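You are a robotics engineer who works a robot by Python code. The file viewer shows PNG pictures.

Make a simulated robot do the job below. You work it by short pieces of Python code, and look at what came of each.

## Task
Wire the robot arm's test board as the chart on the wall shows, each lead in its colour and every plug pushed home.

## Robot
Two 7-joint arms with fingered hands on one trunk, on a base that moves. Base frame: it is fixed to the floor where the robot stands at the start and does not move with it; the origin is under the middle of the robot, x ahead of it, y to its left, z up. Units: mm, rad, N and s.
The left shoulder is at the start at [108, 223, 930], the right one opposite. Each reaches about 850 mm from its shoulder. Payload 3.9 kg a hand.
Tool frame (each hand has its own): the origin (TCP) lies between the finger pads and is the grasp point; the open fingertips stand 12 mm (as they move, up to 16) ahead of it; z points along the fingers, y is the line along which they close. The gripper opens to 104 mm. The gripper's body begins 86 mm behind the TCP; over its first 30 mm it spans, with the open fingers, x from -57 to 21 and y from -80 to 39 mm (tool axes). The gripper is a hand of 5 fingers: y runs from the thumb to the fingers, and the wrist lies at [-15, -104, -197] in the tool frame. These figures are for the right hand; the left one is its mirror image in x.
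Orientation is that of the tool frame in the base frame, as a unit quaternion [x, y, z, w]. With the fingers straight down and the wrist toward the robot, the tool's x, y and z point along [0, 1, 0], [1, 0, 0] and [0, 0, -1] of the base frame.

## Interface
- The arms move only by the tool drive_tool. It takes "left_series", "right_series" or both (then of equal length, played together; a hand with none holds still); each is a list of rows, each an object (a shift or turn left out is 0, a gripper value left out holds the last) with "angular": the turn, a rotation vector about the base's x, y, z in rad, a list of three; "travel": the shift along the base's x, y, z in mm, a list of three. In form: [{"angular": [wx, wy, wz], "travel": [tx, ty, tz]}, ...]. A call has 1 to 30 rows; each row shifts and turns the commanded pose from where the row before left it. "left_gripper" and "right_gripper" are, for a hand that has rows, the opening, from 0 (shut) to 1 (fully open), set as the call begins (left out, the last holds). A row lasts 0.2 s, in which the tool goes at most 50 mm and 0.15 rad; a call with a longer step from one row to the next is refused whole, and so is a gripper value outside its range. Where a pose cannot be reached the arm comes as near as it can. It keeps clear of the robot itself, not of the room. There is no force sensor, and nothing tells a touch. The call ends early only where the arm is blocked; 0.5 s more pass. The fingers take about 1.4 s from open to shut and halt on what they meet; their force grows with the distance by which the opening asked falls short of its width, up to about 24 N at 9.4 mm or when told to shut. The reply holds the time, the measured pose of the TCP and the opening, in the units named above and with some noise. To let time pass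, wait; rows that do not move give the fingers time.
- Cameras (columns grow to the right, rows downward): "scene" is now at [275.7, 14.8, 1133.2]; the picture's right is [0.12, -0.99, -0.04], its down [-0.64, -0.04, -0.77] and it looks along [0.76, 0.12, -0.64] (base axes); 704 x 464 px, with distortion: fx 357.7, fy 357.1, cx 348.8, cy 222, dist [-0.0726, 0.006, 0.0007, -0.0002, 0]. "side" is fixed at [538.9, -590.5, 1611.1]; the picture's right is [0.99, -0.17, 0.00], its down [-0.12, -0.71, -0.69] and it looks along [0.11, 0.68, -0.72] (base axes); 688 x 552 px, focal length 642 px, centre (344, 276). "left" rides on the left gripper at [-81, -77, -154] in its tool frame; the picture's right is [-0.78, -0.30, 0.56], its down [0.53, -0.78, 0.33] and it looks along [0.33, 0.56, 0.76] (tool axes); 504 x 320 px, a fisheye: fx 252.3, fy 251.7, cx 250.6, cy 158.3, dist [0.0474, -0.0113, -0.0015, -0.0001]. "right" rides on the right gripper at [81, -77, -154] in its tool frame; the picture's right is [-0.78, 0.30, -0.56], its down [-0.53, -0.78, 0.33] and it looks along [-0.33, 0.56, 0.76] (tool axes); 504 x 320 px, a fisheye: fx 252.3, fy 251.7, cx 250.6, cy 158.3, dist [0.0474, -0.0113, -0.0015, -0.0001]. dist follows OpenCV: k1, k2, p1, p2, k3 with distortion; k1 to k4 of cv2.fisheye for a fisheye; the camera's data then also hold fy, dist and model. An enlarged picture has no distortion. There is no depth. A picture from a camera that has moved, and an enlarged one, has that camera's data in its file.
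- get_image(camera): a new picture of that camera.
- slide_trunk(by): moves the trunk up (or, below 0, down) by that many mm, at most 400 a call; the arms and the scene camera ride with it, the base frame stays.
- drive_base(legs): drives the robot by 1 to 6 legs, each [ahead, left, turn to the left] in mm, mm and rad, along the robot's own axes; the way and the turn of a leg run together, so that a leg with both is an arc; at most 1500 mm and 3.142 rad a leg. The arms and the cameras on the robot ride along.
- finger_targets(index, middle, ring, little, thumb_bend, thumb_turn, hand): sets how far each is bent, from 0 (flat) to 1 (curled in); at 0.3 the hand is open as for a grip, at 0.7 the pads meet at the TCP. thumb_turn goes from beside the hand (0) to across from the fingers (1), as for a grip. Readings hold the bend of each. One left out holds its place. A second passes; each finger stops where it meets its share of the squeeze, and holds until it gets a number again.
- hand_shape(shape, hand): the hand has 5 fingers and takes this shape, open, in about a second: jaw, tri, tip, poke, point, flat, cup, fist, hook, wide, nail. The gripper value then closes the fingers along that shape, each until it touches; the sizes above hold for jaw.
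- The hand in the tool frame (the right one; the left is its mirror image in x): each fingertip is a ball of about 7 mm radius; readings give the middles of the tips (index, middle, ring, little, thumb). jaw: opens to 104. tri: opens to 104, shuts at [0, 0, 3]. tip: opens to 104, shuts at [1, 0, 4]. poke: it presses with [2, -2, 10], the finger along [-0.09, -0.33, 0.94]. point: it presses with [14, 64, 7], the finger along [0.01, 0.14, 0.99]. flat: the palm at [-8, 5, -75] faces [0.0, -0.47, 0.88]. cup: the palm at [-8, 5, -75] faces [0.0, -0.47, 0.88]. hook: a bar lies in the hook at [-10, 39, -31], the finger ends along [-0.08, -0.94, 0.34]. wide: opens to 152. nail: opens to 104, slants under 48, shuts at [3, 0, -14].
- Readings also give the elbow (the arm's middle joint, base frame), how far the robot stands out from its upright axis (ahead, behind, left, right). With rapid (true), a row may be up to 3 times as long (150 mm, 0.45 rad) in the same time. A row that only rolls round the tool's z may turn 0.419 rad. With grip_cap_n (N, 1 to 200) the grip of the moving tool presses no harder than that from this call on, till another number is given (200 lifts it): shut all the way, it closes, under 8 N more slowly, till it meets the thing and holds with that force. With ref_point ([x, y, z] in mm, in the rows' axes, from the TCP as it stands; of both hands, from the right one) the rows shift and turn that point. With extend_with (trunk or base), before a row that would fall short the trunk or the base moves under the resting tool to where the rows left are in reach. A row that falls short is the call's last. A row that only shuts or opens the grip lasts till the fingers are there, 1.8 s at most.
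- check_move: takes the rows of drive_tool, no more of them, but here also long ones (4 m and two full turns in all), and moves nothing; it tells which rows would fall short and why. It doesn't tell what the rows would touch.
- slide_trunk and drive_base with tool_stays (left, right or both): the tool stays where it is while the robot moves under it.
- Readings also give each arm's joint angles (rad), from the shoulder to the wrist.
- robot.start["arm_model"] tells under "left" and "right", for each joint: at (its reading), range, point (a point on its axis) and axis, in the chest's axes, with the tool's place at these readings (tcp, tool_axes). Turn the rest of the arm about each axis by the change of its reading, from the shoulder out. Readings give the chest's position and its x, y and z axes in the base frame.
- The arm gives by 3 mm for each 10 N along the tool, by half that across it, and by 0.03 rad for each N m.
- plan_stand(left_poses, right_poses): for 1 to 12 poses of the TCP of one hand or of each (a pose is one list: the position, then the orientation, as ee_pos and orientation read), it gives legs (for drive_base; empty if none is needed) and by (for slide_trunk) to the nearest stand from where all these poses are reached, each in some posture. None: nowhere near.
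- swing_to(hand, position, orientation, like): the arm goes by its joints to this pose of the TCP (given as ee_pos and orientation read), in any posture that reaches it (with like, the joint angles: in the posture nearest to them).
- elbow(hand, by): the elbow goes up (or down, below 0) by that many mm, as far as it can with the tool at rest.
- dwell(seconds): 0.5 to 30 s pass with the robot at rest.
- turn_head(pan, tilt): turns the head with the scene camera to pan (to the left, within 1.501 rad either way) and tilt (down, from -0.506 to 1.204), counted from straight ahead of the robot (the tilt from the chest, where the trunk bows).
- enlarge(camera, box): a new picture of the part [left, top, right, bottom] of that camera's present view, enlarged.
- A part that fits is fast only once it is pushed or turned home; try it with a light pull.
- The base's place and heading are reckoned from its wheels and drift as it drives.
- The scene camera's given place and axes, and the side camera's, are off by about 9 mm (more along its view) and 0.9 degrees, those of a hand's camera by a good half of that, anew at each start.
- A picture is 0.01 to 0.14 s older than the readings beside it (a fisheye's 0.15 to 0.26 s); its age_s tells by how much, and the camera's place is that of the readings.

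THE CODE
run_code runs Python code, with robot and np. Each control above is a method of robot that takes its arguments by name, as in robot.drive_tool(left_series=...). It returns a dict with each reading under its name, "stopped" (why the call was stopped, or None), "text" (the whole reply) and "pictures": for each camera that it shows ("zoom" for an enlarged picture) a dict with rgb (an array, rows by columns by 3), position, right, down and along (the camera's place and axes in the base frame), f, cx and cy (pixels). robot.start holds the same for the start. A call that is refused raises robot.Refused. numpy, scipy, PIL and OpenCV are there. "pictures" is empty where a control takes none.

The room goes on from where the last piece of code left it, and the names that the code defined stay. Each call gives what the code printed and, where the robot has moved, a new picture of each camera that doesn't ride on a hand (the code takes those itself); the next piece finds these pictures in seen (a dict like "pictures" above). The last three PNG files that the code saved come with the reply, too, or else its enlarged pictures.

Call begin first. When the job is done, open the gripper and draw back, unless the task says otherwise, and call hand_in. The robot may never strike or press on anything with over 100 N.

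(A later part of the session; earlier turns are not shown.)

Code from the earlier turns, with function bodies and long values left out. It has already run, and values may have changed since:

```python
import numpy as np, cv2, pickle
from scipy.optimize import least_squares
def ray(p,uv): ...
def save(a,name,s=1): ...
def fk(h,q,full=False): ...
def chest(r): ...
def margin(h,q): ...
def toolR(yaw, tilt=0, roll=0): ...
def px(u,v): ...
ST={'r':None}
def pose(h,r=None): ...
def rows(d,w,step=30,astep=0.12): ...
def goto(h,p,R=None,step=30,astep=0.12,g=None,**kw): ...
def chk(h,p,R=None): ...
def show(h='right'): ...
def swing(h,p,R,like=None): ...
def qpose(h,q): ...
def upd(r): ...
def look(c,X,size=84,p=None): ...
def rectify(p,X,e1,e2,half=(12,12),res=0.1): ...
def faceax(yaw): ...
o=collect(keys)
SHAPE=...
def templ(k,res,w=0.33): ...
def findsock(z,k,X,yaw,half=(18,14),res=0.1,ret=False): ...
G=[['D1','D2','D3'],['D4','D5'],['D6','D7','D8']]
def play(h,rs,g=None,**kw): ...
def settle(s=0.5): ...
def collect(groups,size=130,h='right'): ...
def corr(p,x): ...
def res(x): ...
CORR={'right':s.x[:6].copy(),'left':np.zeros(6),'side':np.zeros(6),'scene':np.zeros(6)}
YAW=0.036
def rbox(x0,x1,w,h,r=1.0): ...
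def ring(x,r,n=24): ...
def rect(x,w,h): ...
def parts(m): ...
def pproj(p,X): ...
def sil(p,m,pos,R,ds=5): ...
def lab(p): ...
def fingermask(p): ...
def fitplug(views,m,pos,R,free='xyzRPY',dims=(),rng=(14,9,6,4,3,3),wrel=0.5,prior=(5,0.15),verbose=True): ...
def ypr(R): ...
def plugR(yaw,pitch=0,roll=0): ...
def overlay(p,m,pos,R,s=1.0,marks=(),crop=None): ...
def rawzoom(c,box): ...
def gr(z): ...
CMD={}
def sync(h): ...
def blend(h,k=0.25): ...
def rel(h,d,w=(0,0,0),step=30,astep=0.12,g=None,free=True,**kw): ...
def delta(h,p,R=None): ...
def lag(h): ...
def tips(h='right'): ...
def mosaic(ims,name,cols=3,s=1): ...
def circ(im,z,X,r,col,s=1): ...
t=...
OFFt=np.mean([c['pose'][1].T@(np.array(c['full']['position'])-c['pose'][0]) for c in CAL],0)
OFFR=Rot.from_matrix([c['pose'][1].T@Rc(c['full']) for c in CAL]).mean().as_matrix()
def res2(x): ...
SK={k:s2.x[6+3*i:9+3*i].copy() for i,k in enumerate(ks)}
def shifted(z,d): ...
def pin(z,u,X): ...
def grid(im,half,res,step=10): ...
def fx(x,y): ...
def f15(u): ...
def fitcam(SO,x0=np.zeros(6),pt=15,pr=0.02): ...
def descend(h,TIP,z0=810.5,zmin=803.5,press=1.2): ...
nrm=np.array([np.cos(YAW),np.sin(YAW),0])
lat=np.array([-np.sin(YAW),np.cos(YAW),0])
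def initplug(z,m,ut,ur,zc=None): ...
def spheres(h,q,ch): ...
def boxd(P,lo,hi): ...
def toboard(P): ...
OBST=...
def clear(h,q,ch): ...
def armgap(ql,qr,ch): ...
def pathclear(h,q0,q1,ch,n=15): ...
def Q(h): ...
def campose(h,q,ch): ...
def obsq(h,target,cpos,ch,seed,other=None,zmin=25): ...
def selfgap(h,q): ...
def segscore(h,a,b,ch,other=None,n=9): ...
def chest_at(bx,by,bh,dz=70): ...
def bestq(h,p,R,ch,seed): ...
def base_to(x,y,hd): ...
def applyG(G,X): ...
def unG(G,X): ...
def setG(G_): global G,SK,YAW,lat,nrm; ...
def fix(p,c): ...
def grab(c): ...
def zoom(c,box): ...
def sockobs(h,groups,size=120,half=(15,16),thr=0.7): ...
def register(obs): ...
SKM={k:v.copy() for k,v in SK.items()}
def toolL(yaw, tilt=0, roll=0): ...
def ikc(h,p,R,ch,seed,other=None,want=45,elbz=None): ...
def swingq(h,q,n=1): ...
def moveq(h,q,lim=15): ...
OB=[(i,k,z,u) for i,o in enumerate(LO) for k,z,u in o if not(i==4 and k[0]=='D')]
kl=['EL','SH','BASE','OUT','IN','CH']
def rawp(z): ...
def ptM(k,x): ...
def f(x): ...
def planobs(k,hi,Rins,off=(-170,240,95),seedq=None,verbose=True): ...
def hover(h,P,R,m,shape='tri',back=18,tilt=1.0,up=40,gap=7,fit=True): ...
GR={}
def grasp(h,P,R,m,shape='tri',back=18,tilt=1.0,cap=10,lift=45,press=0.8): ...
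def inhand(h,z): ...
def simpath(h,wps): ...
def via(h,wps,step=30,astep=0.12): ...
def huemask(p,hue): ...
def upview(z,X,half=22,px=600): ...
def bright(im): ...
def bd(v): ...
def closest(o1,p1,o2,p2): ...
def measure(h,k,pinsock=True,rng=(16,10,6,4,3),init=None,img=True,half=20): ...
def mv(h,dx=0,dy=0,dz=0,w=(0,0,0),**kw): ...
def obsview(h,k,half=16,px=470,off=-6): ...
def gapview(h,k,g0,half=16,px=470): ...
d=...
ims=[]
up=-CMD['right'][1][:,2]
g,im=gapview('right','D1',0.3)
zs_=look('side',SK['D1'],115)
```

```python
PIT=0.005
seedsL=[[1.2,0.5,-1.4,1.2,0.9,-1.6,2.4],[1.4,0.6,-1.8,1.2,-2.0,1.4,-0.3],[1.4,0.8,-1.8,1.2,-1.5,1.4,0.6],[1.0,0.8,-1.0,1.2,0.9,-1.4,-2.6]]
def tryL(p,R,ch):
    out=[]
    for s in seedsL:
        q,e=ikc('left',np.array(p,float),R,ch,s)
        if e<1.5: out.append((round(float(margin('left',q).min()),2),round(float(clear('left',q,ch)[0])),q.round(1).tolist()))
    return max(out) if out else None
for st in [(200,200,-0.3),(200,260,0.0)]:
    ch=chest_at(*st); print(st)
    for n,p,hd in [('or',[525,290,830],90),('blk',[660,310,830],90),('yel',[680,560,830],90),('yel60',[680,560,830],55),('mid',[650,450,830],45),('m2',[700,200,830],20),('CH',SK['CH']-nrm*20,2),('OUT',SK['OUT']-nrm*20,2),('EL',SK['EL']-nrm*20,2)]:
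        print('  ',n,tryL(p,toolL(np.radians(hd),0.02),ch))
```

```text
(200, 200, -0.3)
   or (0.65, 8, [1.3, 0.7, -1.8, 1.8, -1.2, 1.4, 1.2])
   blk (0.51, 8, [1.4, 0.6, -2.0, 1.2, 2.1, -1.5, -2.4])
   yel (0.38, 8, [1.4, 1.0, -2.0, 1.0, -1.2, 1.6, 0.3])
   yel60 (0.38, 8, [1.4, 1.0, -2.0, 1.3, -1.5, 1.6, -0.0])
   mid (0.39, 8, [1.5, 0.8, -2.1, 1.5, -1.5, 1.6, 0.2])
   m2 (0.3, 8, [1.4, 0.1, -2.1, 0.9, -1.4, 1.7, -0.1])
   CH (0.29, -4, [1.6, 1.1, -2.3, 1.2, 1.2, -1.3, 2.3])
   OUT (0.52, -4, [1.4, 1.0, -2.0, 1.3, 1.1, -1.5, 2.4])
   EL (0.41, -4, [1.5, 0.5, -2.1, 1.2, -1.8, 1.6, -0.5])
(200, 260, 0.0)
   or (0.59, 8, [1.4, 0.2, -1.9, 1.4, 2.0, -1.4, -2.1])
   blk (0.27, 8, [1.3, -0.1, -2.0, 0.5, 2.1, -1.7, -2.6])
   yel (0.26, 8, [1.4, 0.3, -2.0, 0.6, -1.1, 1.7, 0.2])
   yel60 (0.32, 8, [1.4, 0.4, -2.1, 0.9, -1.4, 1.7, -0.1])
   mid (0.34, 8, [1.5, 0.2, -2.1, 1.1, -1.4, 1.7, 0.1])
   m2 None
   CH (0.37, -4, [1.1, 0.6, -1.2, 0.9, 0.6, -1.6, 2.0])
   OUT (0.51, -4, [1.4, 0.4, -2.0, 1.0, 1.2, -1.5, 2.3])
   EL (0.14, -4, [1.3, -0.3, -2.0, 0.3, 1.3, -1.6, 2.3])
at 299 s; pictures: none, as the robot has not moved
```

```python
def topview(ps,x=(460,830),y=(-430,760),res=0.65,zz=803):
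    c=np.array([np.mean(x),np.mean(y),zz]); half=((y[1]-y[0])/2,(x[1]-x[0])/2); out=None
    for p in ps:
        im=rectify(p,c,[0,-1,0],[-1,0,0],half,res); out=im if out is None else np.where((out.sum(2)==0)[...,None],im,out)
    out=out.copy()
    for yy in range(int(np.ceil(y[0]/50))*50,int(y[1]),50):
        u=int((y[1]-yy)/res); out[::8,u]=(0,255,255); cv2.putText(out,str(yy),(u+2,12),cv2.FONT_HERSHEY_SIMPLEX,0.42,(255,255,255),1)
    for xx in range(int(np.ceil(x[0]/50))*50,int(x[1]),50):
        v=int((x[1]-xx)/res); out[v,::8]=(0,255,255); cv2.putText(out,str(xx),(2,v-2),cv2.FONT_HERSHEY_SIMPLEX,0.42,(255,255,255),1)
    return out
def sidemap(name='a.png',**kw):
    ps=[zoom('side',b) for b in ([215,105,415,265],[225,235,475,435],[245,345,545,552])]+[grab('side')]
    save(bright(topview(ps,**kw)),name)
goto('right',[620,-150,1000],toolR(np.radians(60),0.3))
moveq('left',[0.15,0.05,-0.35,2.15,0.6,-0.2,0.2],lim=0)
sdp=grab('side'); o,d=ray(sdp,(401,40)); t=((SK['D8']+nrm*108-o)@nrm)/(d@nrm); print('corner',o+t*d,toboard((o+t*d)[None]))
sidemap()
```

```text
STOPPED: stopped (left hand): the arm was blocked; the commanded pose is now the measured one
  at 0.5 want [ 0.18  0.13 -0.49  1.87  1.08 -0.44  0.75] got [ 0.47  0.32 -0.94  1.69  1.7  -0.29  1.1 ] [629.2, 291.9, 1011.4] [ 646.57  355.54 1044.26] 1.5
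Traceback (most recent call last):
  File "code72", line 16, in <module>
    moveq('left',[0.15,0.05,-0.35,2.15,0.6,-0.2,0.2],lim=0)
    ~~~~~^^^^^^^^^^^^^^^^^^^^^^^^^^^^^^^^^^^^^^^^^^^^^^^^^^
  File "code60", line 14, in moveq
    swingq(h,q,n=int(np.ceil(np.abs(q-Q(h)).max()/0.7))); return sc_
    ~~~~~~^^^^^^^^^^^^^^^^^^^^^^^^^^^^^^^^^^^^^^^^^^^^^^
  File "code60", line 9, in swingq
    if r['stopped']: print('  at',s,'want',qq,'got',Q(h),r[h+'_ee_pos'],p,r['time']-t0); sync(h); raise RuntimeError('blocked')
                                                                                                  ^^^^^^^^^^^^^^^^^^^^^^^^^^^^^
RuntimeError: blocked
at 304 s; pictures: scene, side
```

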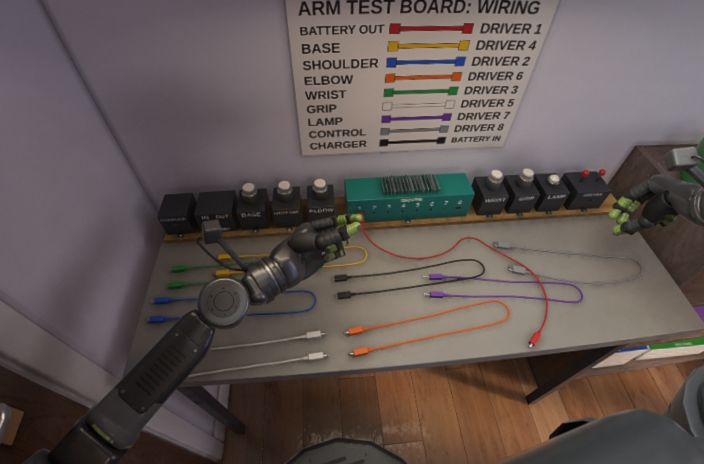

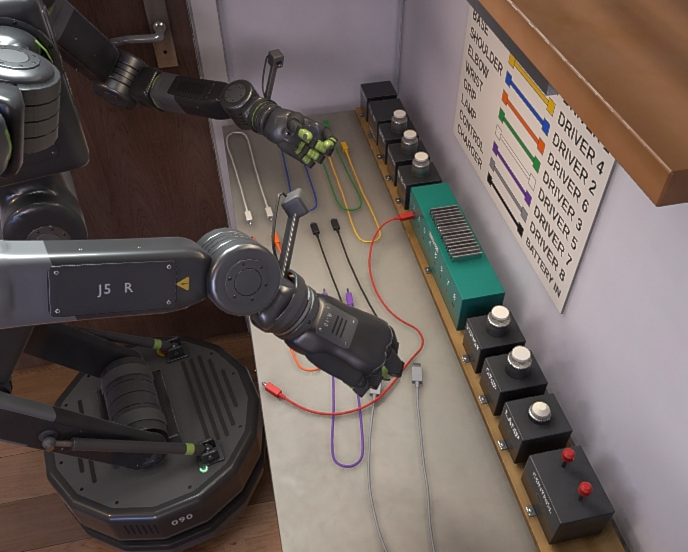

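```python
show('left'); print(clear('left',Q('left'),chest(ST['r'])))
base_to(195,215,0.245); show('left')
hz=look('side',[330,700,1020],115)
sdp=grab('side'); o,d=ray(sdp,(401,40)); t=((SK['D8']+nrm*108-o)@nrm)/(d@nrm); print('corner',o+t*d,toboard((o+t*d)[None]))
save(hz['rgb'],'b.png',0.7)
```

```text
left t 304.0 p [ 629.2  291.9 1011.4] x [-0.49, -0.35, -0.798] y [0.869, -0.127, -0.478] w 19.9 q [0.473, 0.321, -0.942, 1.688, 1.695, -0.29, 1.103] elb [279.8, 667.9, 953.3]
(np.float64(-16.710434291542825), 'handle')
[194.9, 216.5, 0.243] [469.0, 339.0, 383.0, 644.0]
left t 306.5 p [ 631.3  179.9 1009.6] x [-0.492, -0.351, -0.797] y [0.868, -0.129, -0.48] w 19.9 q [0.469, 0.319, -0.939, 1.686, 1.693, -0.293, 1.105] elb [278.2, 559.2, 951.3]
corner [889.81 755.08 936.73] [[108.   756.35 936.73]]
at 306 s; pictures: scene, side, b.png
```

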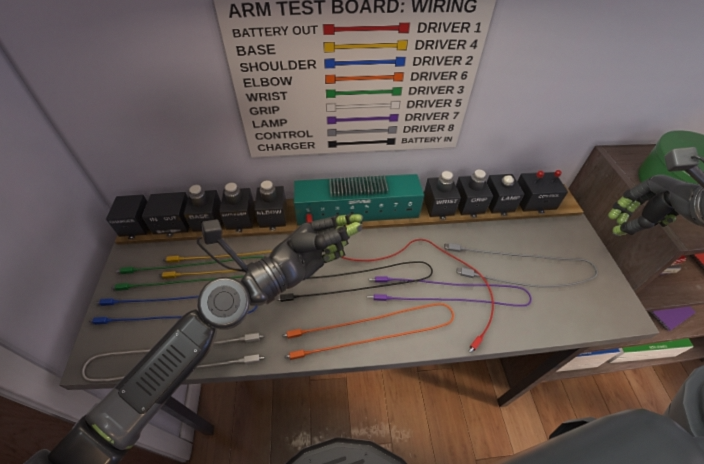

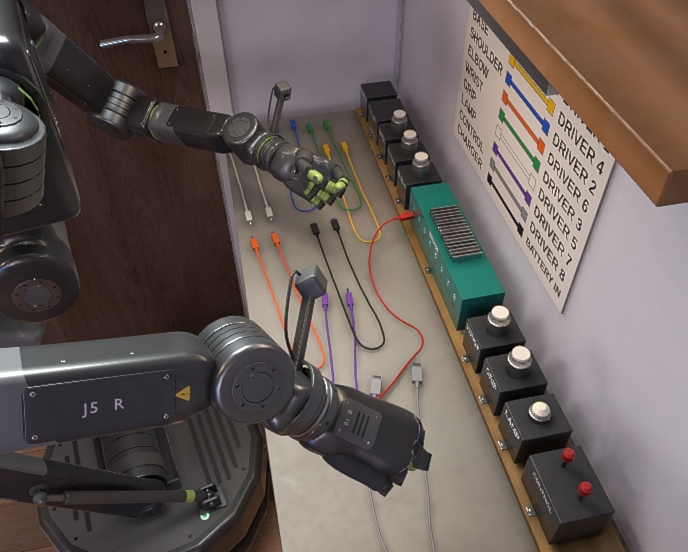

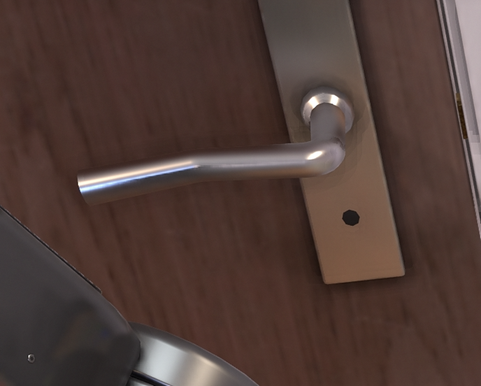

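```python
OBST['handle']=([-560,690,985],[-390,800,1060])
def tryB(p,R,ch,seed=[1.4,0.6,-1.9,1.3,-1.6,1.5,0.2]):
    q,e=ikc('left',np.array(p,float),R,ch,seed,want=80); P,r=spheres('left',q,ch); B=toboard(P[:8])
    cl=min((round(float((boxd(B,*v)-r[:8]).min())),k) for k,v in OBST.items())
    return 'e%.0f m%.2f %s %s'%(e,margin('left',q).min(),cl,q.round(1).tolist())
for st in [(230,170,-0.35),(230,60,-0.35)]:
    ch=chest_at(*st); print(st)
    for n,p,hd in [('red2',[505,-25,812],145),('or',[525,290,812],90),('blk',[660,310,812],90),('yel',[720,560,812],90),('grn',[690,630,812],90),('blu',[580,630,812],90),('CH',SK['CH']-nrm*20,2),('OUT',SK['OUT']-nrm*20,2),('EL',SK['EL']-nrm*20,2),('D3',SK['D3']-nrm*20,2),('D6',SK['D6']-nrm*20,2)]:
        print('  ',n,tryB(p,toolL(np.radians(hd),0.02),ch))
```

```text
(230, 170, -0.35)
   red2 e0 m0.60 (120, 'table') [0.8, 0.2, -1.3, 1.6, -1.9, 1.1, 2.4]
   or e0 m0.62 (120, 'table') [1.3, 0.9, -1.9, 1.9, -1.3, 1.2, 1.2]
   blk e0 m0.58 (53, 'knobs') [1.4, 0.8, -2.0, 1.4, -1.1, 1.4, 0.8]
   yel e1 m0.40 (12, 'back') [1.3, 1.0, -2.0, 0.9, -1.2, 1.6, 0.2]
   grn e1 m0.35 (36, 'boxes') [1.4, 1.1, -2.2, 0.9, -1.1, 1.5, 0.0]
   blu e1 m0.01 (10, 'left') [1.8, 1.4, -2.6, 1.5, -1.3, 1.4, 0.2]
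   CH e0 m0.01 (48, 'left') [1.8, 1.2, -2.6, 1.4, -2.0, 1.2, -0.8]
   OUT e0 m0.30 (59, 'knobs') [1.6, 1.1, -2.3, 1.5, -2.0, 1.4, -0.6]
   EL e0 m0.40 (59, 'knobs') [1.5, 0.7, -2.1, 1.4, -1.8, 1.6, -0.3]
   D3 e0 m0.36 (59, 'knobs') [1.5, 0.3, -2.1, 1.1, -1.6, 1.6, -0.3]
   D6 e0 m0.28 (59, 'knobs') [1.4, -0.1, -2.0, 0.5, -1.6, 1.7, -0.5]
(230, 60, -0.35)
   red2 e0 m0.60 (120, 'table') [0.8, 0.6, -1.4, 1.9, -1.8, 1.0, 2.4]
   or e0 m0.56 (120, 'table') [1.3, 1.2, -2.0, 2.0, -1.4, 1.3, 1.0]
   blk e0 m0.54 (53, 'knobs') [1.4, 1.0, -2.0, 1.4, -1.2, 1.5, 0.6]
   yel e1 m0.34 (12, 'back') [1.2, 1.0, -2.0, 0.5, -1.1, 1.7, -0.2]
   grn e1 m0.12 (36, 'boxes') [1.0, 1.0, -2.0, 0.2, -1.1, 1.7, -0.5]
   blu e0 m0.53 (75, 'left') [1.2, 1.5, -2.0, 1.1, -1.3, 1.5, -0.1]
   CH e0 m0.59 (67, 'knobs') [1.3, 1.4, -2.0, 1.1, -2.0, 1.1, -1.2]
   OUT e0 m0.59 (59, 'knobs') [1.4, 1.3, -2.0, 1.4, -2.1, 1.3, -0.9]
   EL e0 m0.44 (59, 'knobs') [1.5, 1.0, -2.0, 1.5, -2.0, 1.6, -0.5]
   D3 e0 m0.39 (59, 'knobs') [1.5, 0.6, -2.1, 1.4, -1.8, 1.6, -0.3]
   D6 e0 m0.37 (59, 'knobs') [1.5, 0.3, -2.1, 1.1, -1.6, 1.6, -0.3]
at 306 s; pictures: none, as the robot has not moved
```

```python
wps=[([600,-90,1010],toolR(np.radians(85),0.3))]
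if simpath('right',wps):
    via('right',wps); show()
    for hd in (0.243,0,-0.35):
        c2=chest_at(230,90,hd); print(clear('left',Q('left'),c2),clear('right',Q('right'),c2))
```

```text
[(228, (199, 'cab'), np.float64(0.0))] [ 1.22  1.93 -1.45  2.36  1.11 -0.72  1.1 ] ['every row is in reach']
right t 308.8 p [ 602.5  -88.7 1008.1] x [0.082, 0.953, 0.293] y [0.996, -0.086, 0.003] w 17.6 q [1.192, 1.925, -1.422, 2.358, 1.098, -0.709, 1.11] elb [255.0, -320.9, 1268.3]
(np.float64(119.71971506142847), 'table') (np.float64(177.1782470832755), 'cab')
(np.float64(105.22872161111633), 'table') (np.float64(115.98168315088554), 'cab')
(np.float64(85.3288486842614), 'table') (np.float64(189.3252335250998), 'cab')
at 309 s; pictures: scene, side
```

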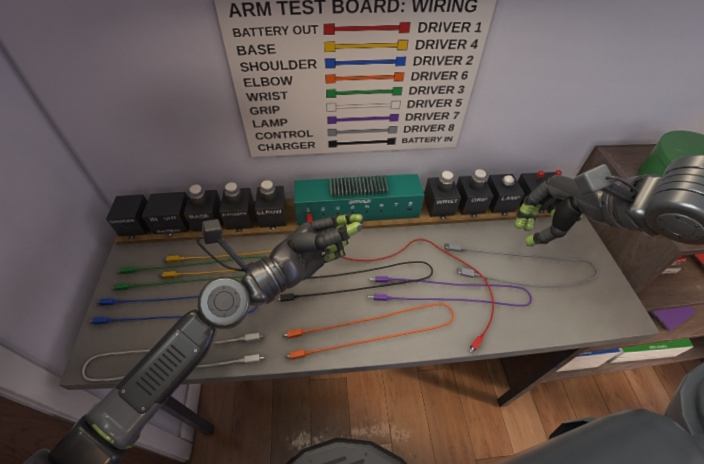

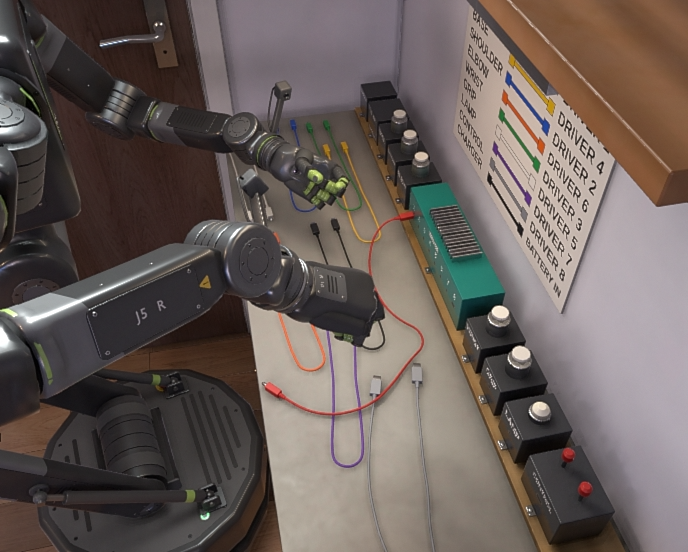

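```python
base_to(230,90,-0.35); upd(robot.turn_head(pan=0.6,tilt=0.9))
ch=chest(ST['r'])
qB,e=ikc('left',np.array([600,350,960.]),toolL(np.radians(30),0.2),ch,[1.4,0.8,-1.9,1.6,-1.6,1.5,0.2]); print(qB,e)
qm=np.array([1.1,0.7,-1.4,1.8,0.0,0.0,0.6])
for a_,b_ in [(Q('left'),qm),(qm,qB)]: print(segscore('left',a_,b_,ch,Q('right')),pathclear('left',a_,b_,ch),[qpose('left',a_*(1-s)+b_*s)[0].round().tolist() for s in (0,.25,.5,.75,1)])
show('right')
```

```text
[231.6, 91.6, -0.342] [469.0, 339.0, 383.0, 605.0]
[ 1.85  1.11 -2.19  2.25 -1.61  1.87  0.49] 0.008679399704985089
84.54287000384443 (np.float64(84.54287000384443), 'table', np.float64(0.0)) [[571.0, -181.0, 1010.0], [591.0, -175.0, 998.0], [627.0, -159.0, 998.0], [667.0, -137.0, 1012.0], [704.0, -109.0, 1036.0]]
102.65696989722503 (np.float64(102.65696989722503), 'shelf', np.float64(1.0)) [[704.0, -109.0, 1036.0], [598.0, -73.0, 1036.0], [534.0, 39.0, 974.0], [546.0, 198.0, 931.0], [600.0, 350.0, 960.0]]
right t 314.1 p [ 400.3 -389.8 1008. ] x [0.597, 0.746, 0.296] y [0.781, -0.625, -0.0] w 17.6 q [1.192, 1.925, -1.422, 2.356, 1.103, -0.705, 1.107] elb [-19.2, -391.8, 1271.4]
at 314 s; pictures: scene, side
```

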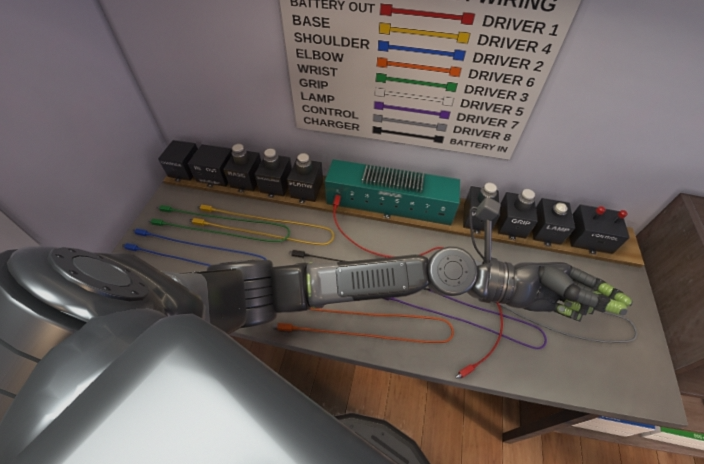

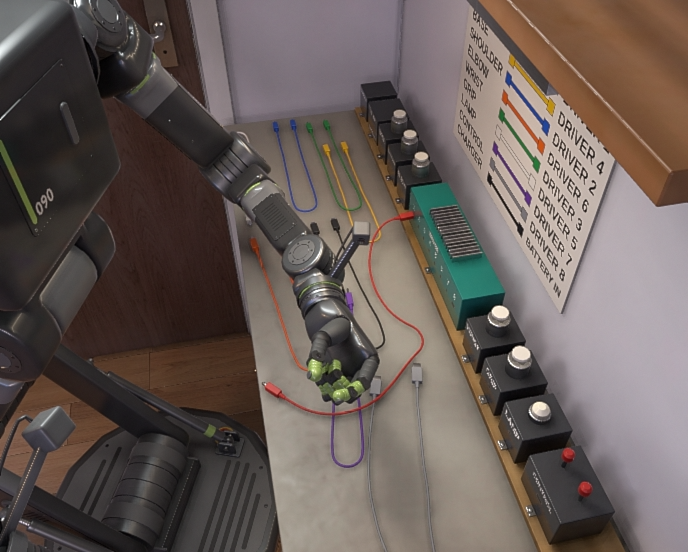

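```python
def swingq(h,q,n=1):
    q0=Q(h)
    for s in np.arange(1,n+1)/n:
        qq=q0*(1-s)+np.array(q)*s; p,R=qpose(h,qq); t0=ST['r']['time']; r=swing(h,p,R,qq)
        if r['stopped']: print('  at',s,'want',qq,'got',Q(h),r[h+'_ee_pos'],p,r['time']-t0); sync(h); raise RuntimeError('blocked')
        if np.abs(Q(h)-qq).max()>0.12: print('  posture differs',Q(h)-qq,clear(h,Q(h),chest(ST['r'])))
    CMD[h]=[p,R]; blend(h,0.2)
qB,e=ikc('left',np.array([670,400,900.]),toolL(np.radians(5),0.4),ch,[1.4,0.8,-1.9,1.6,-1.6,1.5,0.2]); print(qB,e,segscore('left',qm,qB,ch,Q('right')))
qm=np.array([1.1,0.7,-1.4,1.8,0.0,0.15,0.6])
moveq('left',qm,lim=50); moveq('left',qB,lim=50); show('left')
upd(robot.hand_shape(shape='tri',hand='left')); rel('left',[0,0,0],g=18/104)
o1=sockobs('left',[['D2','D3'],['EL'],['SH'],['BASE'],['OUT','IN']],size=105,half=(18,20),thr=0.62)
```

```text
[ 1.48  1.29 -2.06  2.23 -2.36  1.77  0.08] 0.00967342692469676 31.473686333102023
  posture differs [-0.    0.    0.01  0.01  0.12 -0.01 -0.13] (np.float64(172.8909299611744), 'boxes')
Traceback (most recent call last):
  File "code77", line 11, in <module>
    moveq('left',qm,lim=50); moveq('left',qB,lim=50); show('left')
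                             ~~~~~^^^^^^^^^^^^^^^^^^
  File "code60", line 13, in moveq
    if sc_<lim: raise RuntimeError(('path too tight',sc_,pathclear(h,Q(h),q,ch)))
                ^^^^^^^^^^^^^^^^^^^^^^^^^^^^^^^^^^^^^^^^^^^^^^^^^^^^^^^^^^^^^^^^^
RuntimeError: ('path too tight', np.float64(33.55806592567626), (np.float64(33.55806592567626), 'table', np.float64(0.79)))
at 318 s; pictures: scene, side
```

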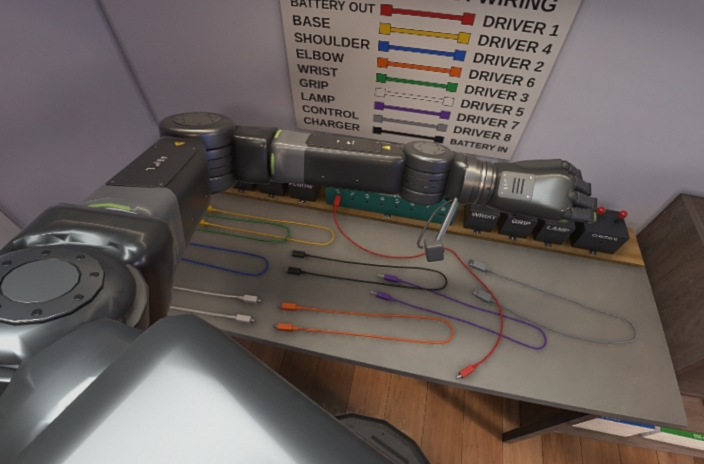

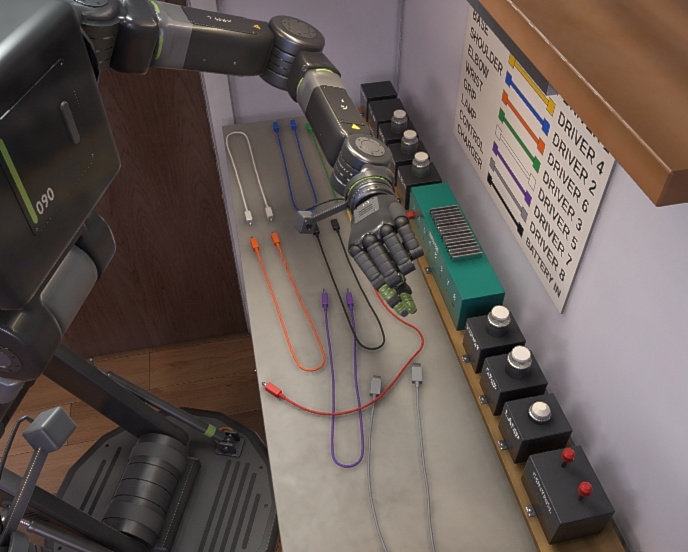

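```python
qB,e=ikc('left',np.array([690,380,950.]),toolL(np.radians(10),0.25),ch,[1.4,0.8,-1.9,1.6,-1.6,1.5,0.2]); print(qB,e,segscore('left',Q('left'),qB,ch,Q('right')))
moveq('left',qB,lim=50); show('left')
upd(robot.hand_shape(shape='tri',hand='left')); rel('left',[0,0,0],g=18/104)
goto('left',[680,420,890],toolL(np.radians(0),0.35)); show('left')
o1=sockobs('left',[['D2','D3'],['EL'],['SH'],['BASE'],['OUT','IN']],size=105,half=(18,20),thr=0.62)
```

```text
[ 1.76  1.19 -2.12  2.11 -2.    1.84 -0.03] 0.007706471131163566 85.09693079502608
left t 323.9 p [690.  381.6 950.1] x [-0.954, -0.172, -0.247] y [-0.176, 0.984, -0.002] w 19.9 q [1.693, 1.208, -2.039, 2.119, -2.014, 1.868, -0.033] elb [543.8, 535.0, 1238.2]
left t 327.9 p [679.  420.3 888.1] x [-0.938, -0.003, -0.347] y [-0.001, 1.0, -0.004] w 17.5 q [1.553, 1.349, -2.166, 2.194, -2.416, 1.662, -0.066] elb [507.6, 565.6, 1219.1]
   EL 0.78 [0.5 3.8]   SH 0.77 [0.1 1.9]   BASE 0.72 [ 0.8 -0.1]   OUT 0.58 [ 1.8 -1.8]   IN 0.58 [ 3.1 -2.8]
at 328 s; pictures: scene, side, 655_zoom.png, 656_zoom.png, 657_zoom.png
```

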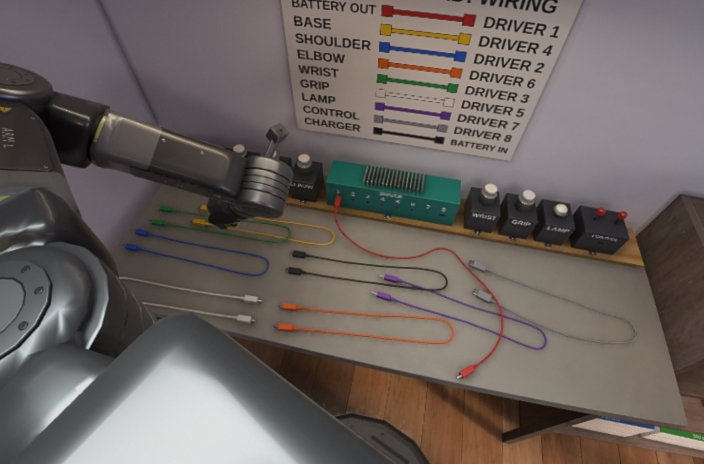

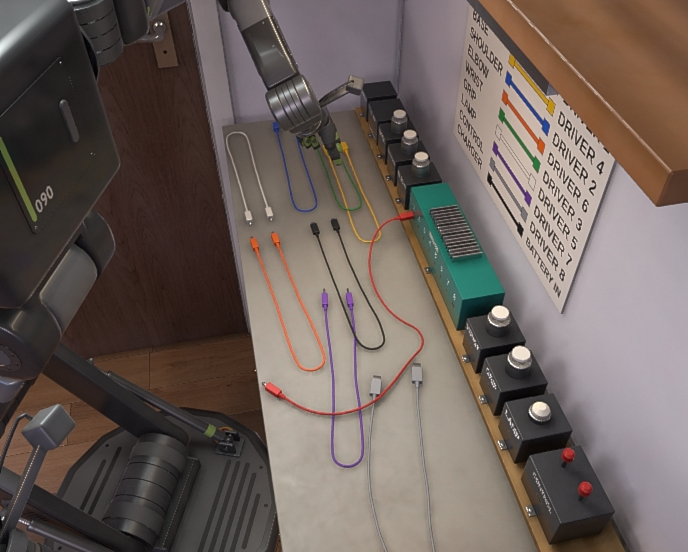

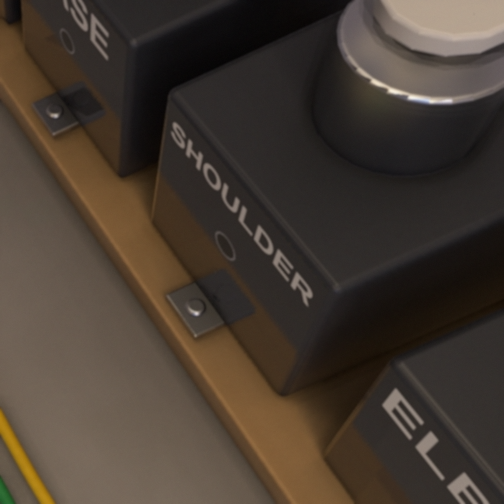

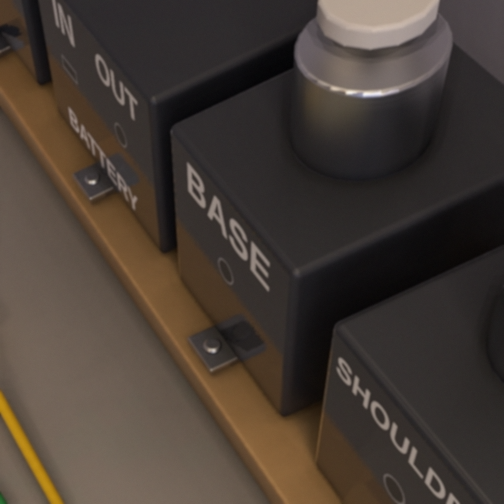

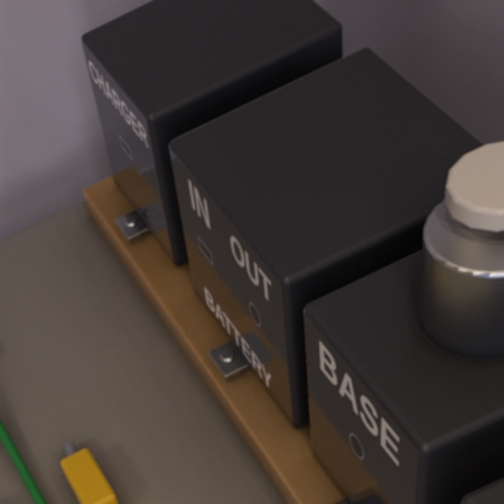

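```python
LO2=[o1]
goto('left',[640,330,890],toolL(np.radians(-25),0.5)); LO2.append(sockobs('left',[['D2','D3'],['D5','D6'],['EL'],['SH'],['BASE']],size=105,half=(16,18),thr=0.6))
goto('left',[600,250,890],toolL(np.radians(25),0.5)); LO2.append(sockobs('left',[['D2','D3'],['EL'],['SH'],['BASE'],['OUT','IN']],size=105,half=(16,18),thr=0.6))
goto('left',[620,120,880],toolL(np.radians(-30),0.0)); LO2.append(sockobs('left',[['D2','D3'],['D5','D6'],['D7','D8'],['EL']],size=105,half=(16,18),thr=0.6)); show('left')
zf=look('left',CMD['left'][0],84)
def totool(z,h):
    M=np.diag([1. if h=='right' else -1,1,1]); Rr=M@OFFR
    if h=='left': Rr=Rr*[-1,1,1]
    return {**{k:v for k,v in z.items() if k!='raw'},'position':M@OFFt,'right':Rr[:,0],'down':Rr[:,1],'along':Rr[:,2]}
zt=corr(totool(zf,'left'),CORR['left']); im=cv2.resize(zf['rgb'],None,fx=2,fy=2,interpolation=cv2.INTER_CUBIC)
FTl=np.array(ST['r']['left_fingertips']); print(FTl)
for t in FTl[[0,1,4]]: circ(im,zt,t,6.7,(255,0,255),2)
save(im,'a.png')
```

```text
D2 0.86 [1.  2.6]   D3 0.85 [1.2 2.9]   D5 0.82 [1.8 3.5]   D6 0.81 [2.1 3.9]   EL 0.87 [0.2 1.4]   SH 0.86 [0.5 0.7]   BASE 0.83 [ 1.1 -0.1]
   D2 0.84 [2.7 2. ]   D3 0.86 [2.7 2.6]   EL 0.86 [ 2.5 -0.2]   SH 0.8 [ 3.4 -1.7]   BASE 0.73 [ 4.4 -3.1]   OUT 0.7 [ 6.  -4.4]   IN 0.65 [ 7.3 -5.2]
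   D2 0.84 [1.6 0.3]   D3 0.86 [1.4 0.6]   D5 0.86 [1.2 1.3]   D6 0.86 [1.3 1.7]   D7 0.89 [1.5 2.1]   D8 0.89 [1.8 2.5]   EL 0.76 [ 3.1 -1.3]
left t 336.4 p [621.4 120.7 879.9] x [-0.866, 0.5, -0.003] y [0.5, 0.866, 0.003] w 17.5 q [1.618, 0.36, -2.136, 1.972, -1.831, 1.696, -0.082] elb [644.9, 284.6, 1230.2]
[[ -7.6  16.4   4.1]
 [  9.6  16.3   3.8]
 [ 24.6  -6.8 -54.8]
 [ 36.1  -8.1 -61.2]
 [ -0.5 -17.7   2.4]]
at 336 s; pictures: scene, side, a.png
```

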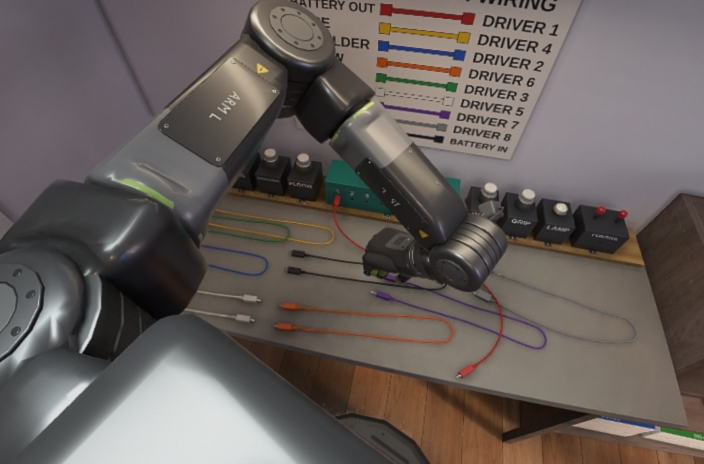

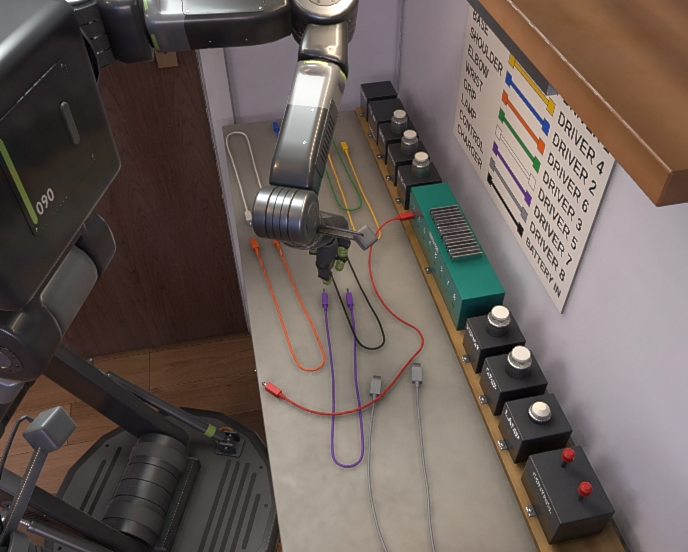

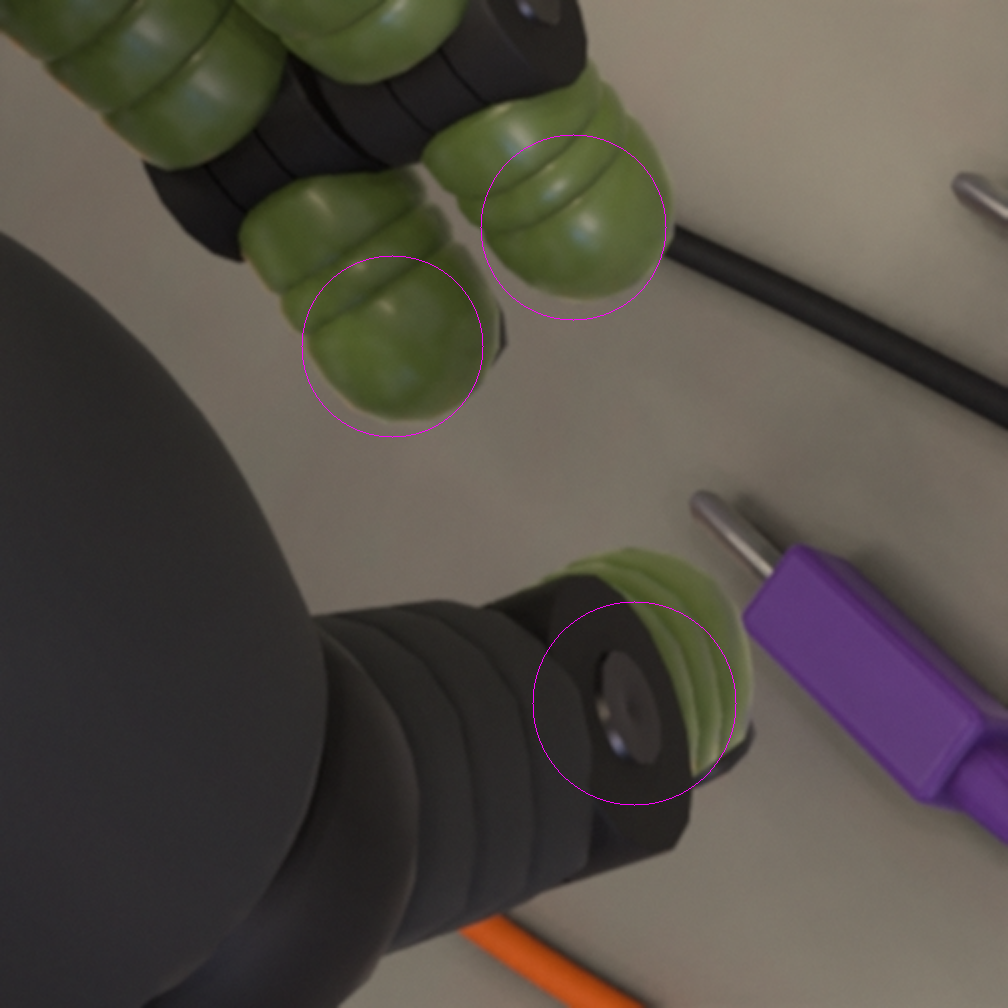

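```python
Gold=G.copy(); ztr=totool(zf,'left')
FTL=[((291,103.5),np.array([-8.3,16.3,4.0])),((201.5,164.5),np.array([9.3,16.5,3.9])),((322.5,330),np.array([-0.3,-17.5,2.7]))]
def f(x):
    out=[]
    for i,k,z,u in OB:
        o,d=ray(corr(rawp(z),x[:6]),u); v=applyG(x[12:15],ptM(k,x))-o; out+=list(v-d*(v@d))
    for o_ in LO2:
      for k,z,u in o_:
        o,d=ray(corr(rawp(z),x[:6]),u); v=applyG(x[15:18],ptM(k,x))-o; out+=list(v-d*(v@d))
    for u,X in FTL:
        o,d=ray(corr(ztr,x[:6]),u); v=X-o; out+=list(2*(v-d*(v@d)))
    return np.r_[out,x[:3]/6,x[3:6]/0.01,(x[12:15]-Gold)/[2,2,0.01]]
s4=least_squares(f,np.r_[CORR['left'],[SKM[k][1] for k in kl],Gold,Gold],loss='soft_l1')
print(s4.x[:3],np.degrees(s4.x[3:6]),s4.x[6:12],s4.x[12:14],s4.x[14],s4.x[15:17],s4.x[17])
print(np.linalg.norm(s4.fun[:-9].reshape(-1,3),axis=1))
```

```text
[  2.26   3.23 -10.22] [-0.21 -0.01  0.76] [355.14 430.12 504.97 566.78 602.64 671.38] [-2.46 -4.46] -0.00348236869895194 [-1.65 -3.97] -0.002353180736355799
[0.62 0.72 0.48 0.4  0.34 0.24 0.23 0.92 0.81 1.09 1.37 1.55 0.97 0.82 0.54 0.35 0.34 2.05 1.93 1.79 1.8  0.87 0.93 1.14 1.33 1.38 1.56 0.37 0.48 0.37 0.81
 0.85 0.91 0.94 0.56 0.52 0.53 0.6  0.64 0.42 0.23 0.25 0.36 0.49 0.3  0.36 0.44 0.47 0.55 0.6  0.33 0.98 1.17 2.51]
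at 336 s; pictures: none, as the robot has not moved
```

```python
CORR['left']=s4.x[:6].copy()
for k in kl: SKM[k]=ptM(k,s4.x)
setG(s4.x[15:18])
goto('left',[700,330,960],toolL(np.radians(20),0.1)); show('left')
SEEDB=[1.4,0.9,-2.0,1.4,-2.0,1.4,-0.5]
def planobs(k,hi,Rins,off=(-190,240,100),seedq=None):
    ho='left' if hi=='right' else 'right'; ch=chest(ST['r']); sg=1 if ho=='left' else -1
    qi,e=ikc(hi,SK[k]-nrm*45,Rins,ch,seedq if seedq is not None else ([1.2,0.5,-1.4,1.2,0.9,-1.6,2.2] if hi=='right' else SEEDB)); out=[]
    cp=SK[k]+nrm*off[0]+lat*off[1]*sg+[0,0,off[2]]
    for seed in [Q(ho),[0.2,0.3,-0.15,1.6,1.4,-1.25,1.7],[0.8,0.3,-0.8,1.0,1.3,-0.4,0.4],[0.8,0.2,-1.0,1.0,0.8,-0.6,1.0],[1.0,0.0,-1.3,0.8,1.8,-0.6,0.8]]:
        q,cst,c,a=obsq(ho,SK[k],cp,ch,np.array(seed),qi); out.append((cst+0.05*np.abs(q-Q(ho)).sum(),q,c,a))
    out.sort(key=lambda t:t[0]); cst,q,c,a=out[0]
    print('ins q',qi,round(e,1),'obs',q,round(cst,1),'cam-sock',bd(c-SK[k]).round(),a.round(),clear(ho,q,ch),'gap',(armgap(q,qi,ch) if ho=='left' else armgap(qi,q,ch)).round(),'tcp',qpose(ho,q)[0].round(),'path',round(segscore(ho,Q(ho),q,ch,Q(hi))))
    return q
qo=planobs('BASE','left',toolL(YAW,0.02,-0.1))
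sidemap()
```

```text
left t 339.2 p [700.2 329.4 961.2] x [-0.934, -0.343, -0.1] y [-0.345, 0.938, 0.004] w 17.5 q [1.827, 0.969, -2.147, 1.89, -1.63, 1.827, 0.042] elb [588.5, 473.8, 1271.2]
ins q [ 1.43  1.31 -1.97  1.61 -2.06  1.4  -0.71] 0.0 obs [ 0.74 -0.15 -1.44  1.32 -0.26 -0.73  1.17] 1.7 cam-sock [-245. -259.  120.] [-36. -23.] (np.float64(44.52116348560898), 'boxes') gap 156.0 tcp [716. 223. 867.] path 1
at 339 s; pictures: scene, side, a.png
```

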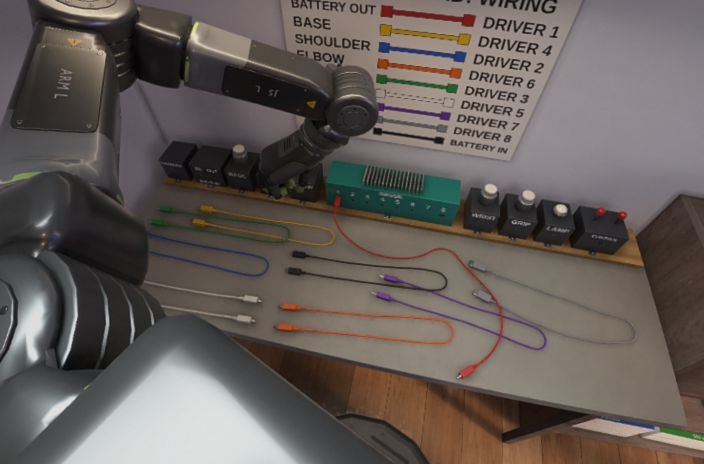

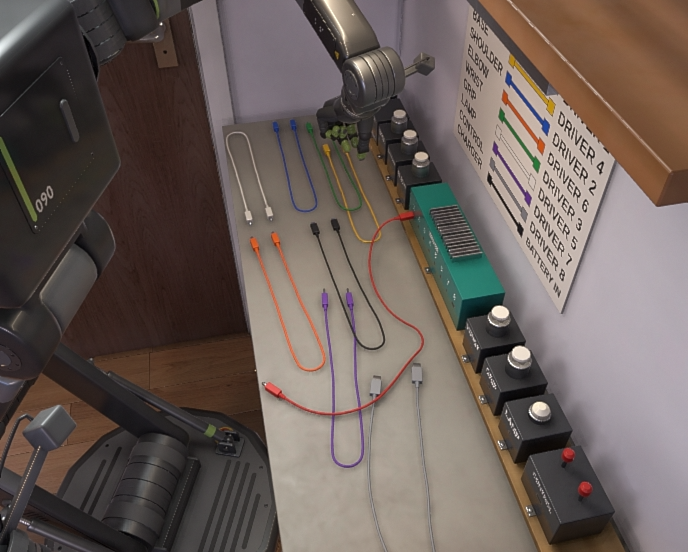

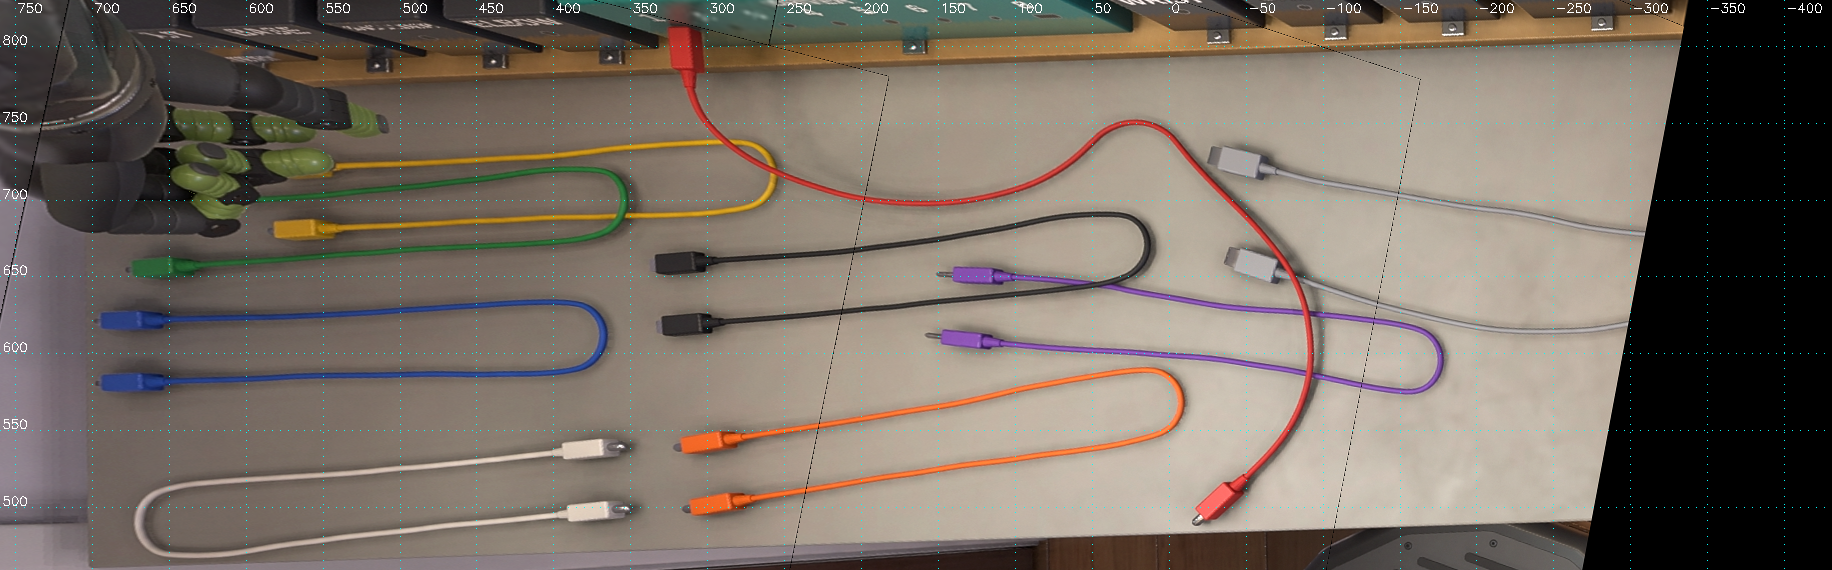

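```python
upd(robot.hand_shape(shape='poke',hand='left')); print(ST['r']['left_fingertips'])
POKE=np.array(ST['r']['left_fingertips'][0])
def nudge(h,pts,yaw=0,zt=808.8,up=45,step=12):
    R=(toolR if h=='right' else toolL)(yaw,0.0); off=R@np.array(ST['r'][h+'_fingertips'][0])
    P=lambda xy,z:np.array([xy[0],xy[1],z])-off
    if not simpath(h,[(P(pts[0],zt+up),R)]): raise RuntimeError('path')
    goto(h,P(pts[0],zt+up),R); goto(h,P(pts[0],zt+6),R,step=15); goto(h,P(pts[0],zt),R,step=4,free=False); print('lag',lag(h))
    for xy in pts[1:]: goto(h,P(xy,zt),R,step=step,free=False)
    goto(h,P(pts[-1],zt+up),R,step=15)
goto('left',[690,370,900],toolL(0,0))
nudge('left',[(703,372),(705,322)])
nudge('left',[(610,386),(608,349)])
goto('left',[680,300,980],toolL(0,0))
sidemap(y=(150,760),res=0.45)
```

```text
[[-1.6, 7.1, 5.3], [9.1, -3.0, -41.5], [25.3, -7.8, -50.5], [39.2, -9.8, -55.7], [-9.1, 0.8, -39.7]]
[(579, (83, 'boxes'), np.float64(0.0))] [ 1.65  1.02 -2.27  1.85 -1.94  1.57 -0.29] ['every row is in reach']
lag [-0.4  0.2 -0.5]
[(559, (97, 'knobs'), np.float64(0.0))] [ 1.53  1.21 -2.19  2.19 -2.09  1.7  -0.12] ['every row is in reach']
lag [-0.3  0.5 -0.4]
at 355 s; pictures: scene, side, a.png
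```

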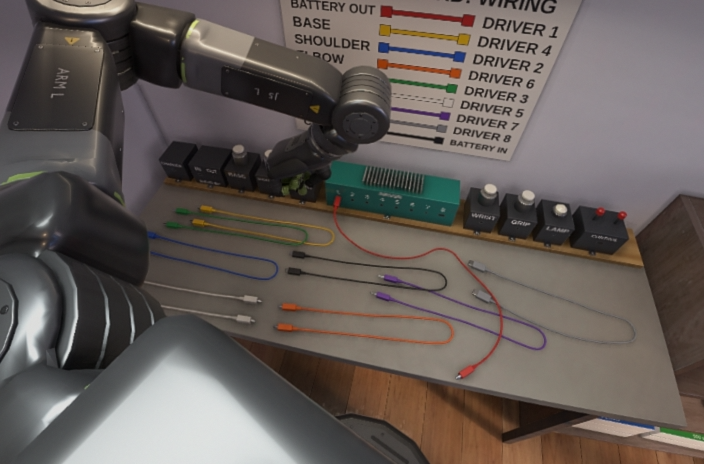

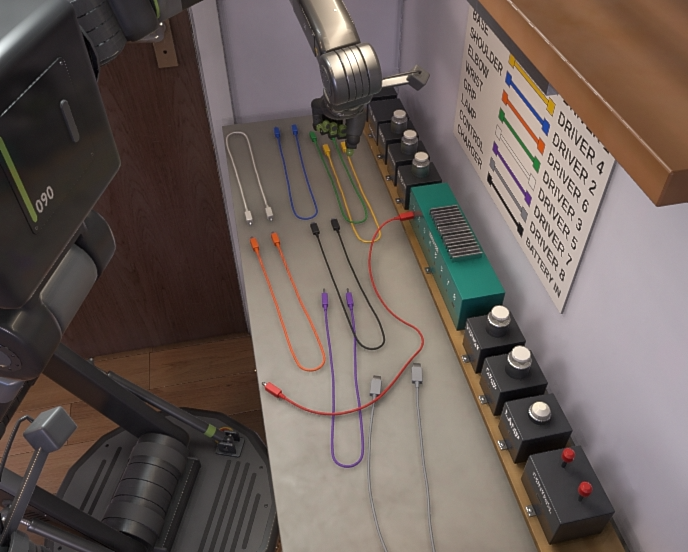

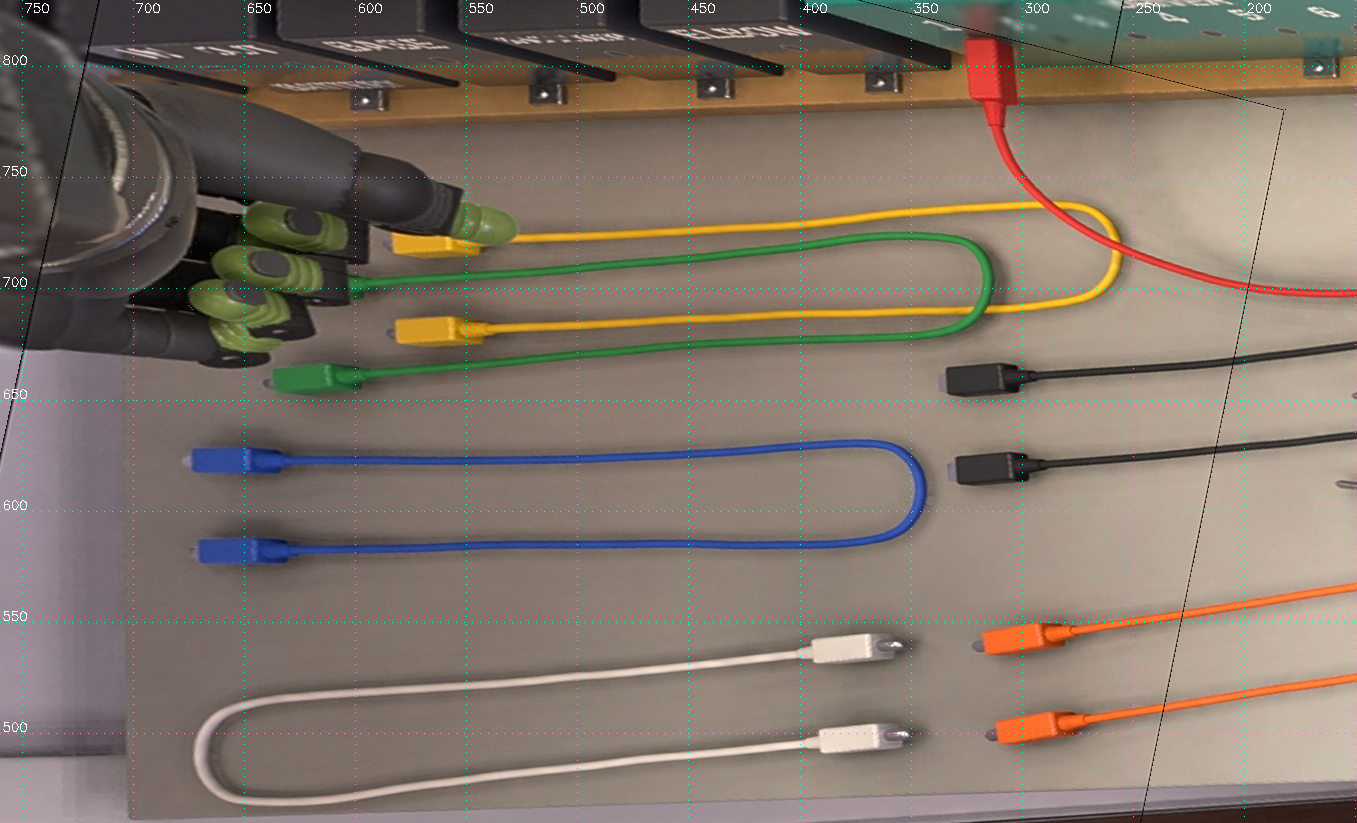

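```python
upd(robot.hand_shape(shape='tri',hand='left')); rel('left',[0,0,0],g=22/104)
upd(robot.turn_head(pan=-0.35,tilt=0.85)); settle(); hp=grab('scene'); save(hp['rgb'],'a.png',2)
```

```text
at 360 s; pictures: scene, side, a.png
```

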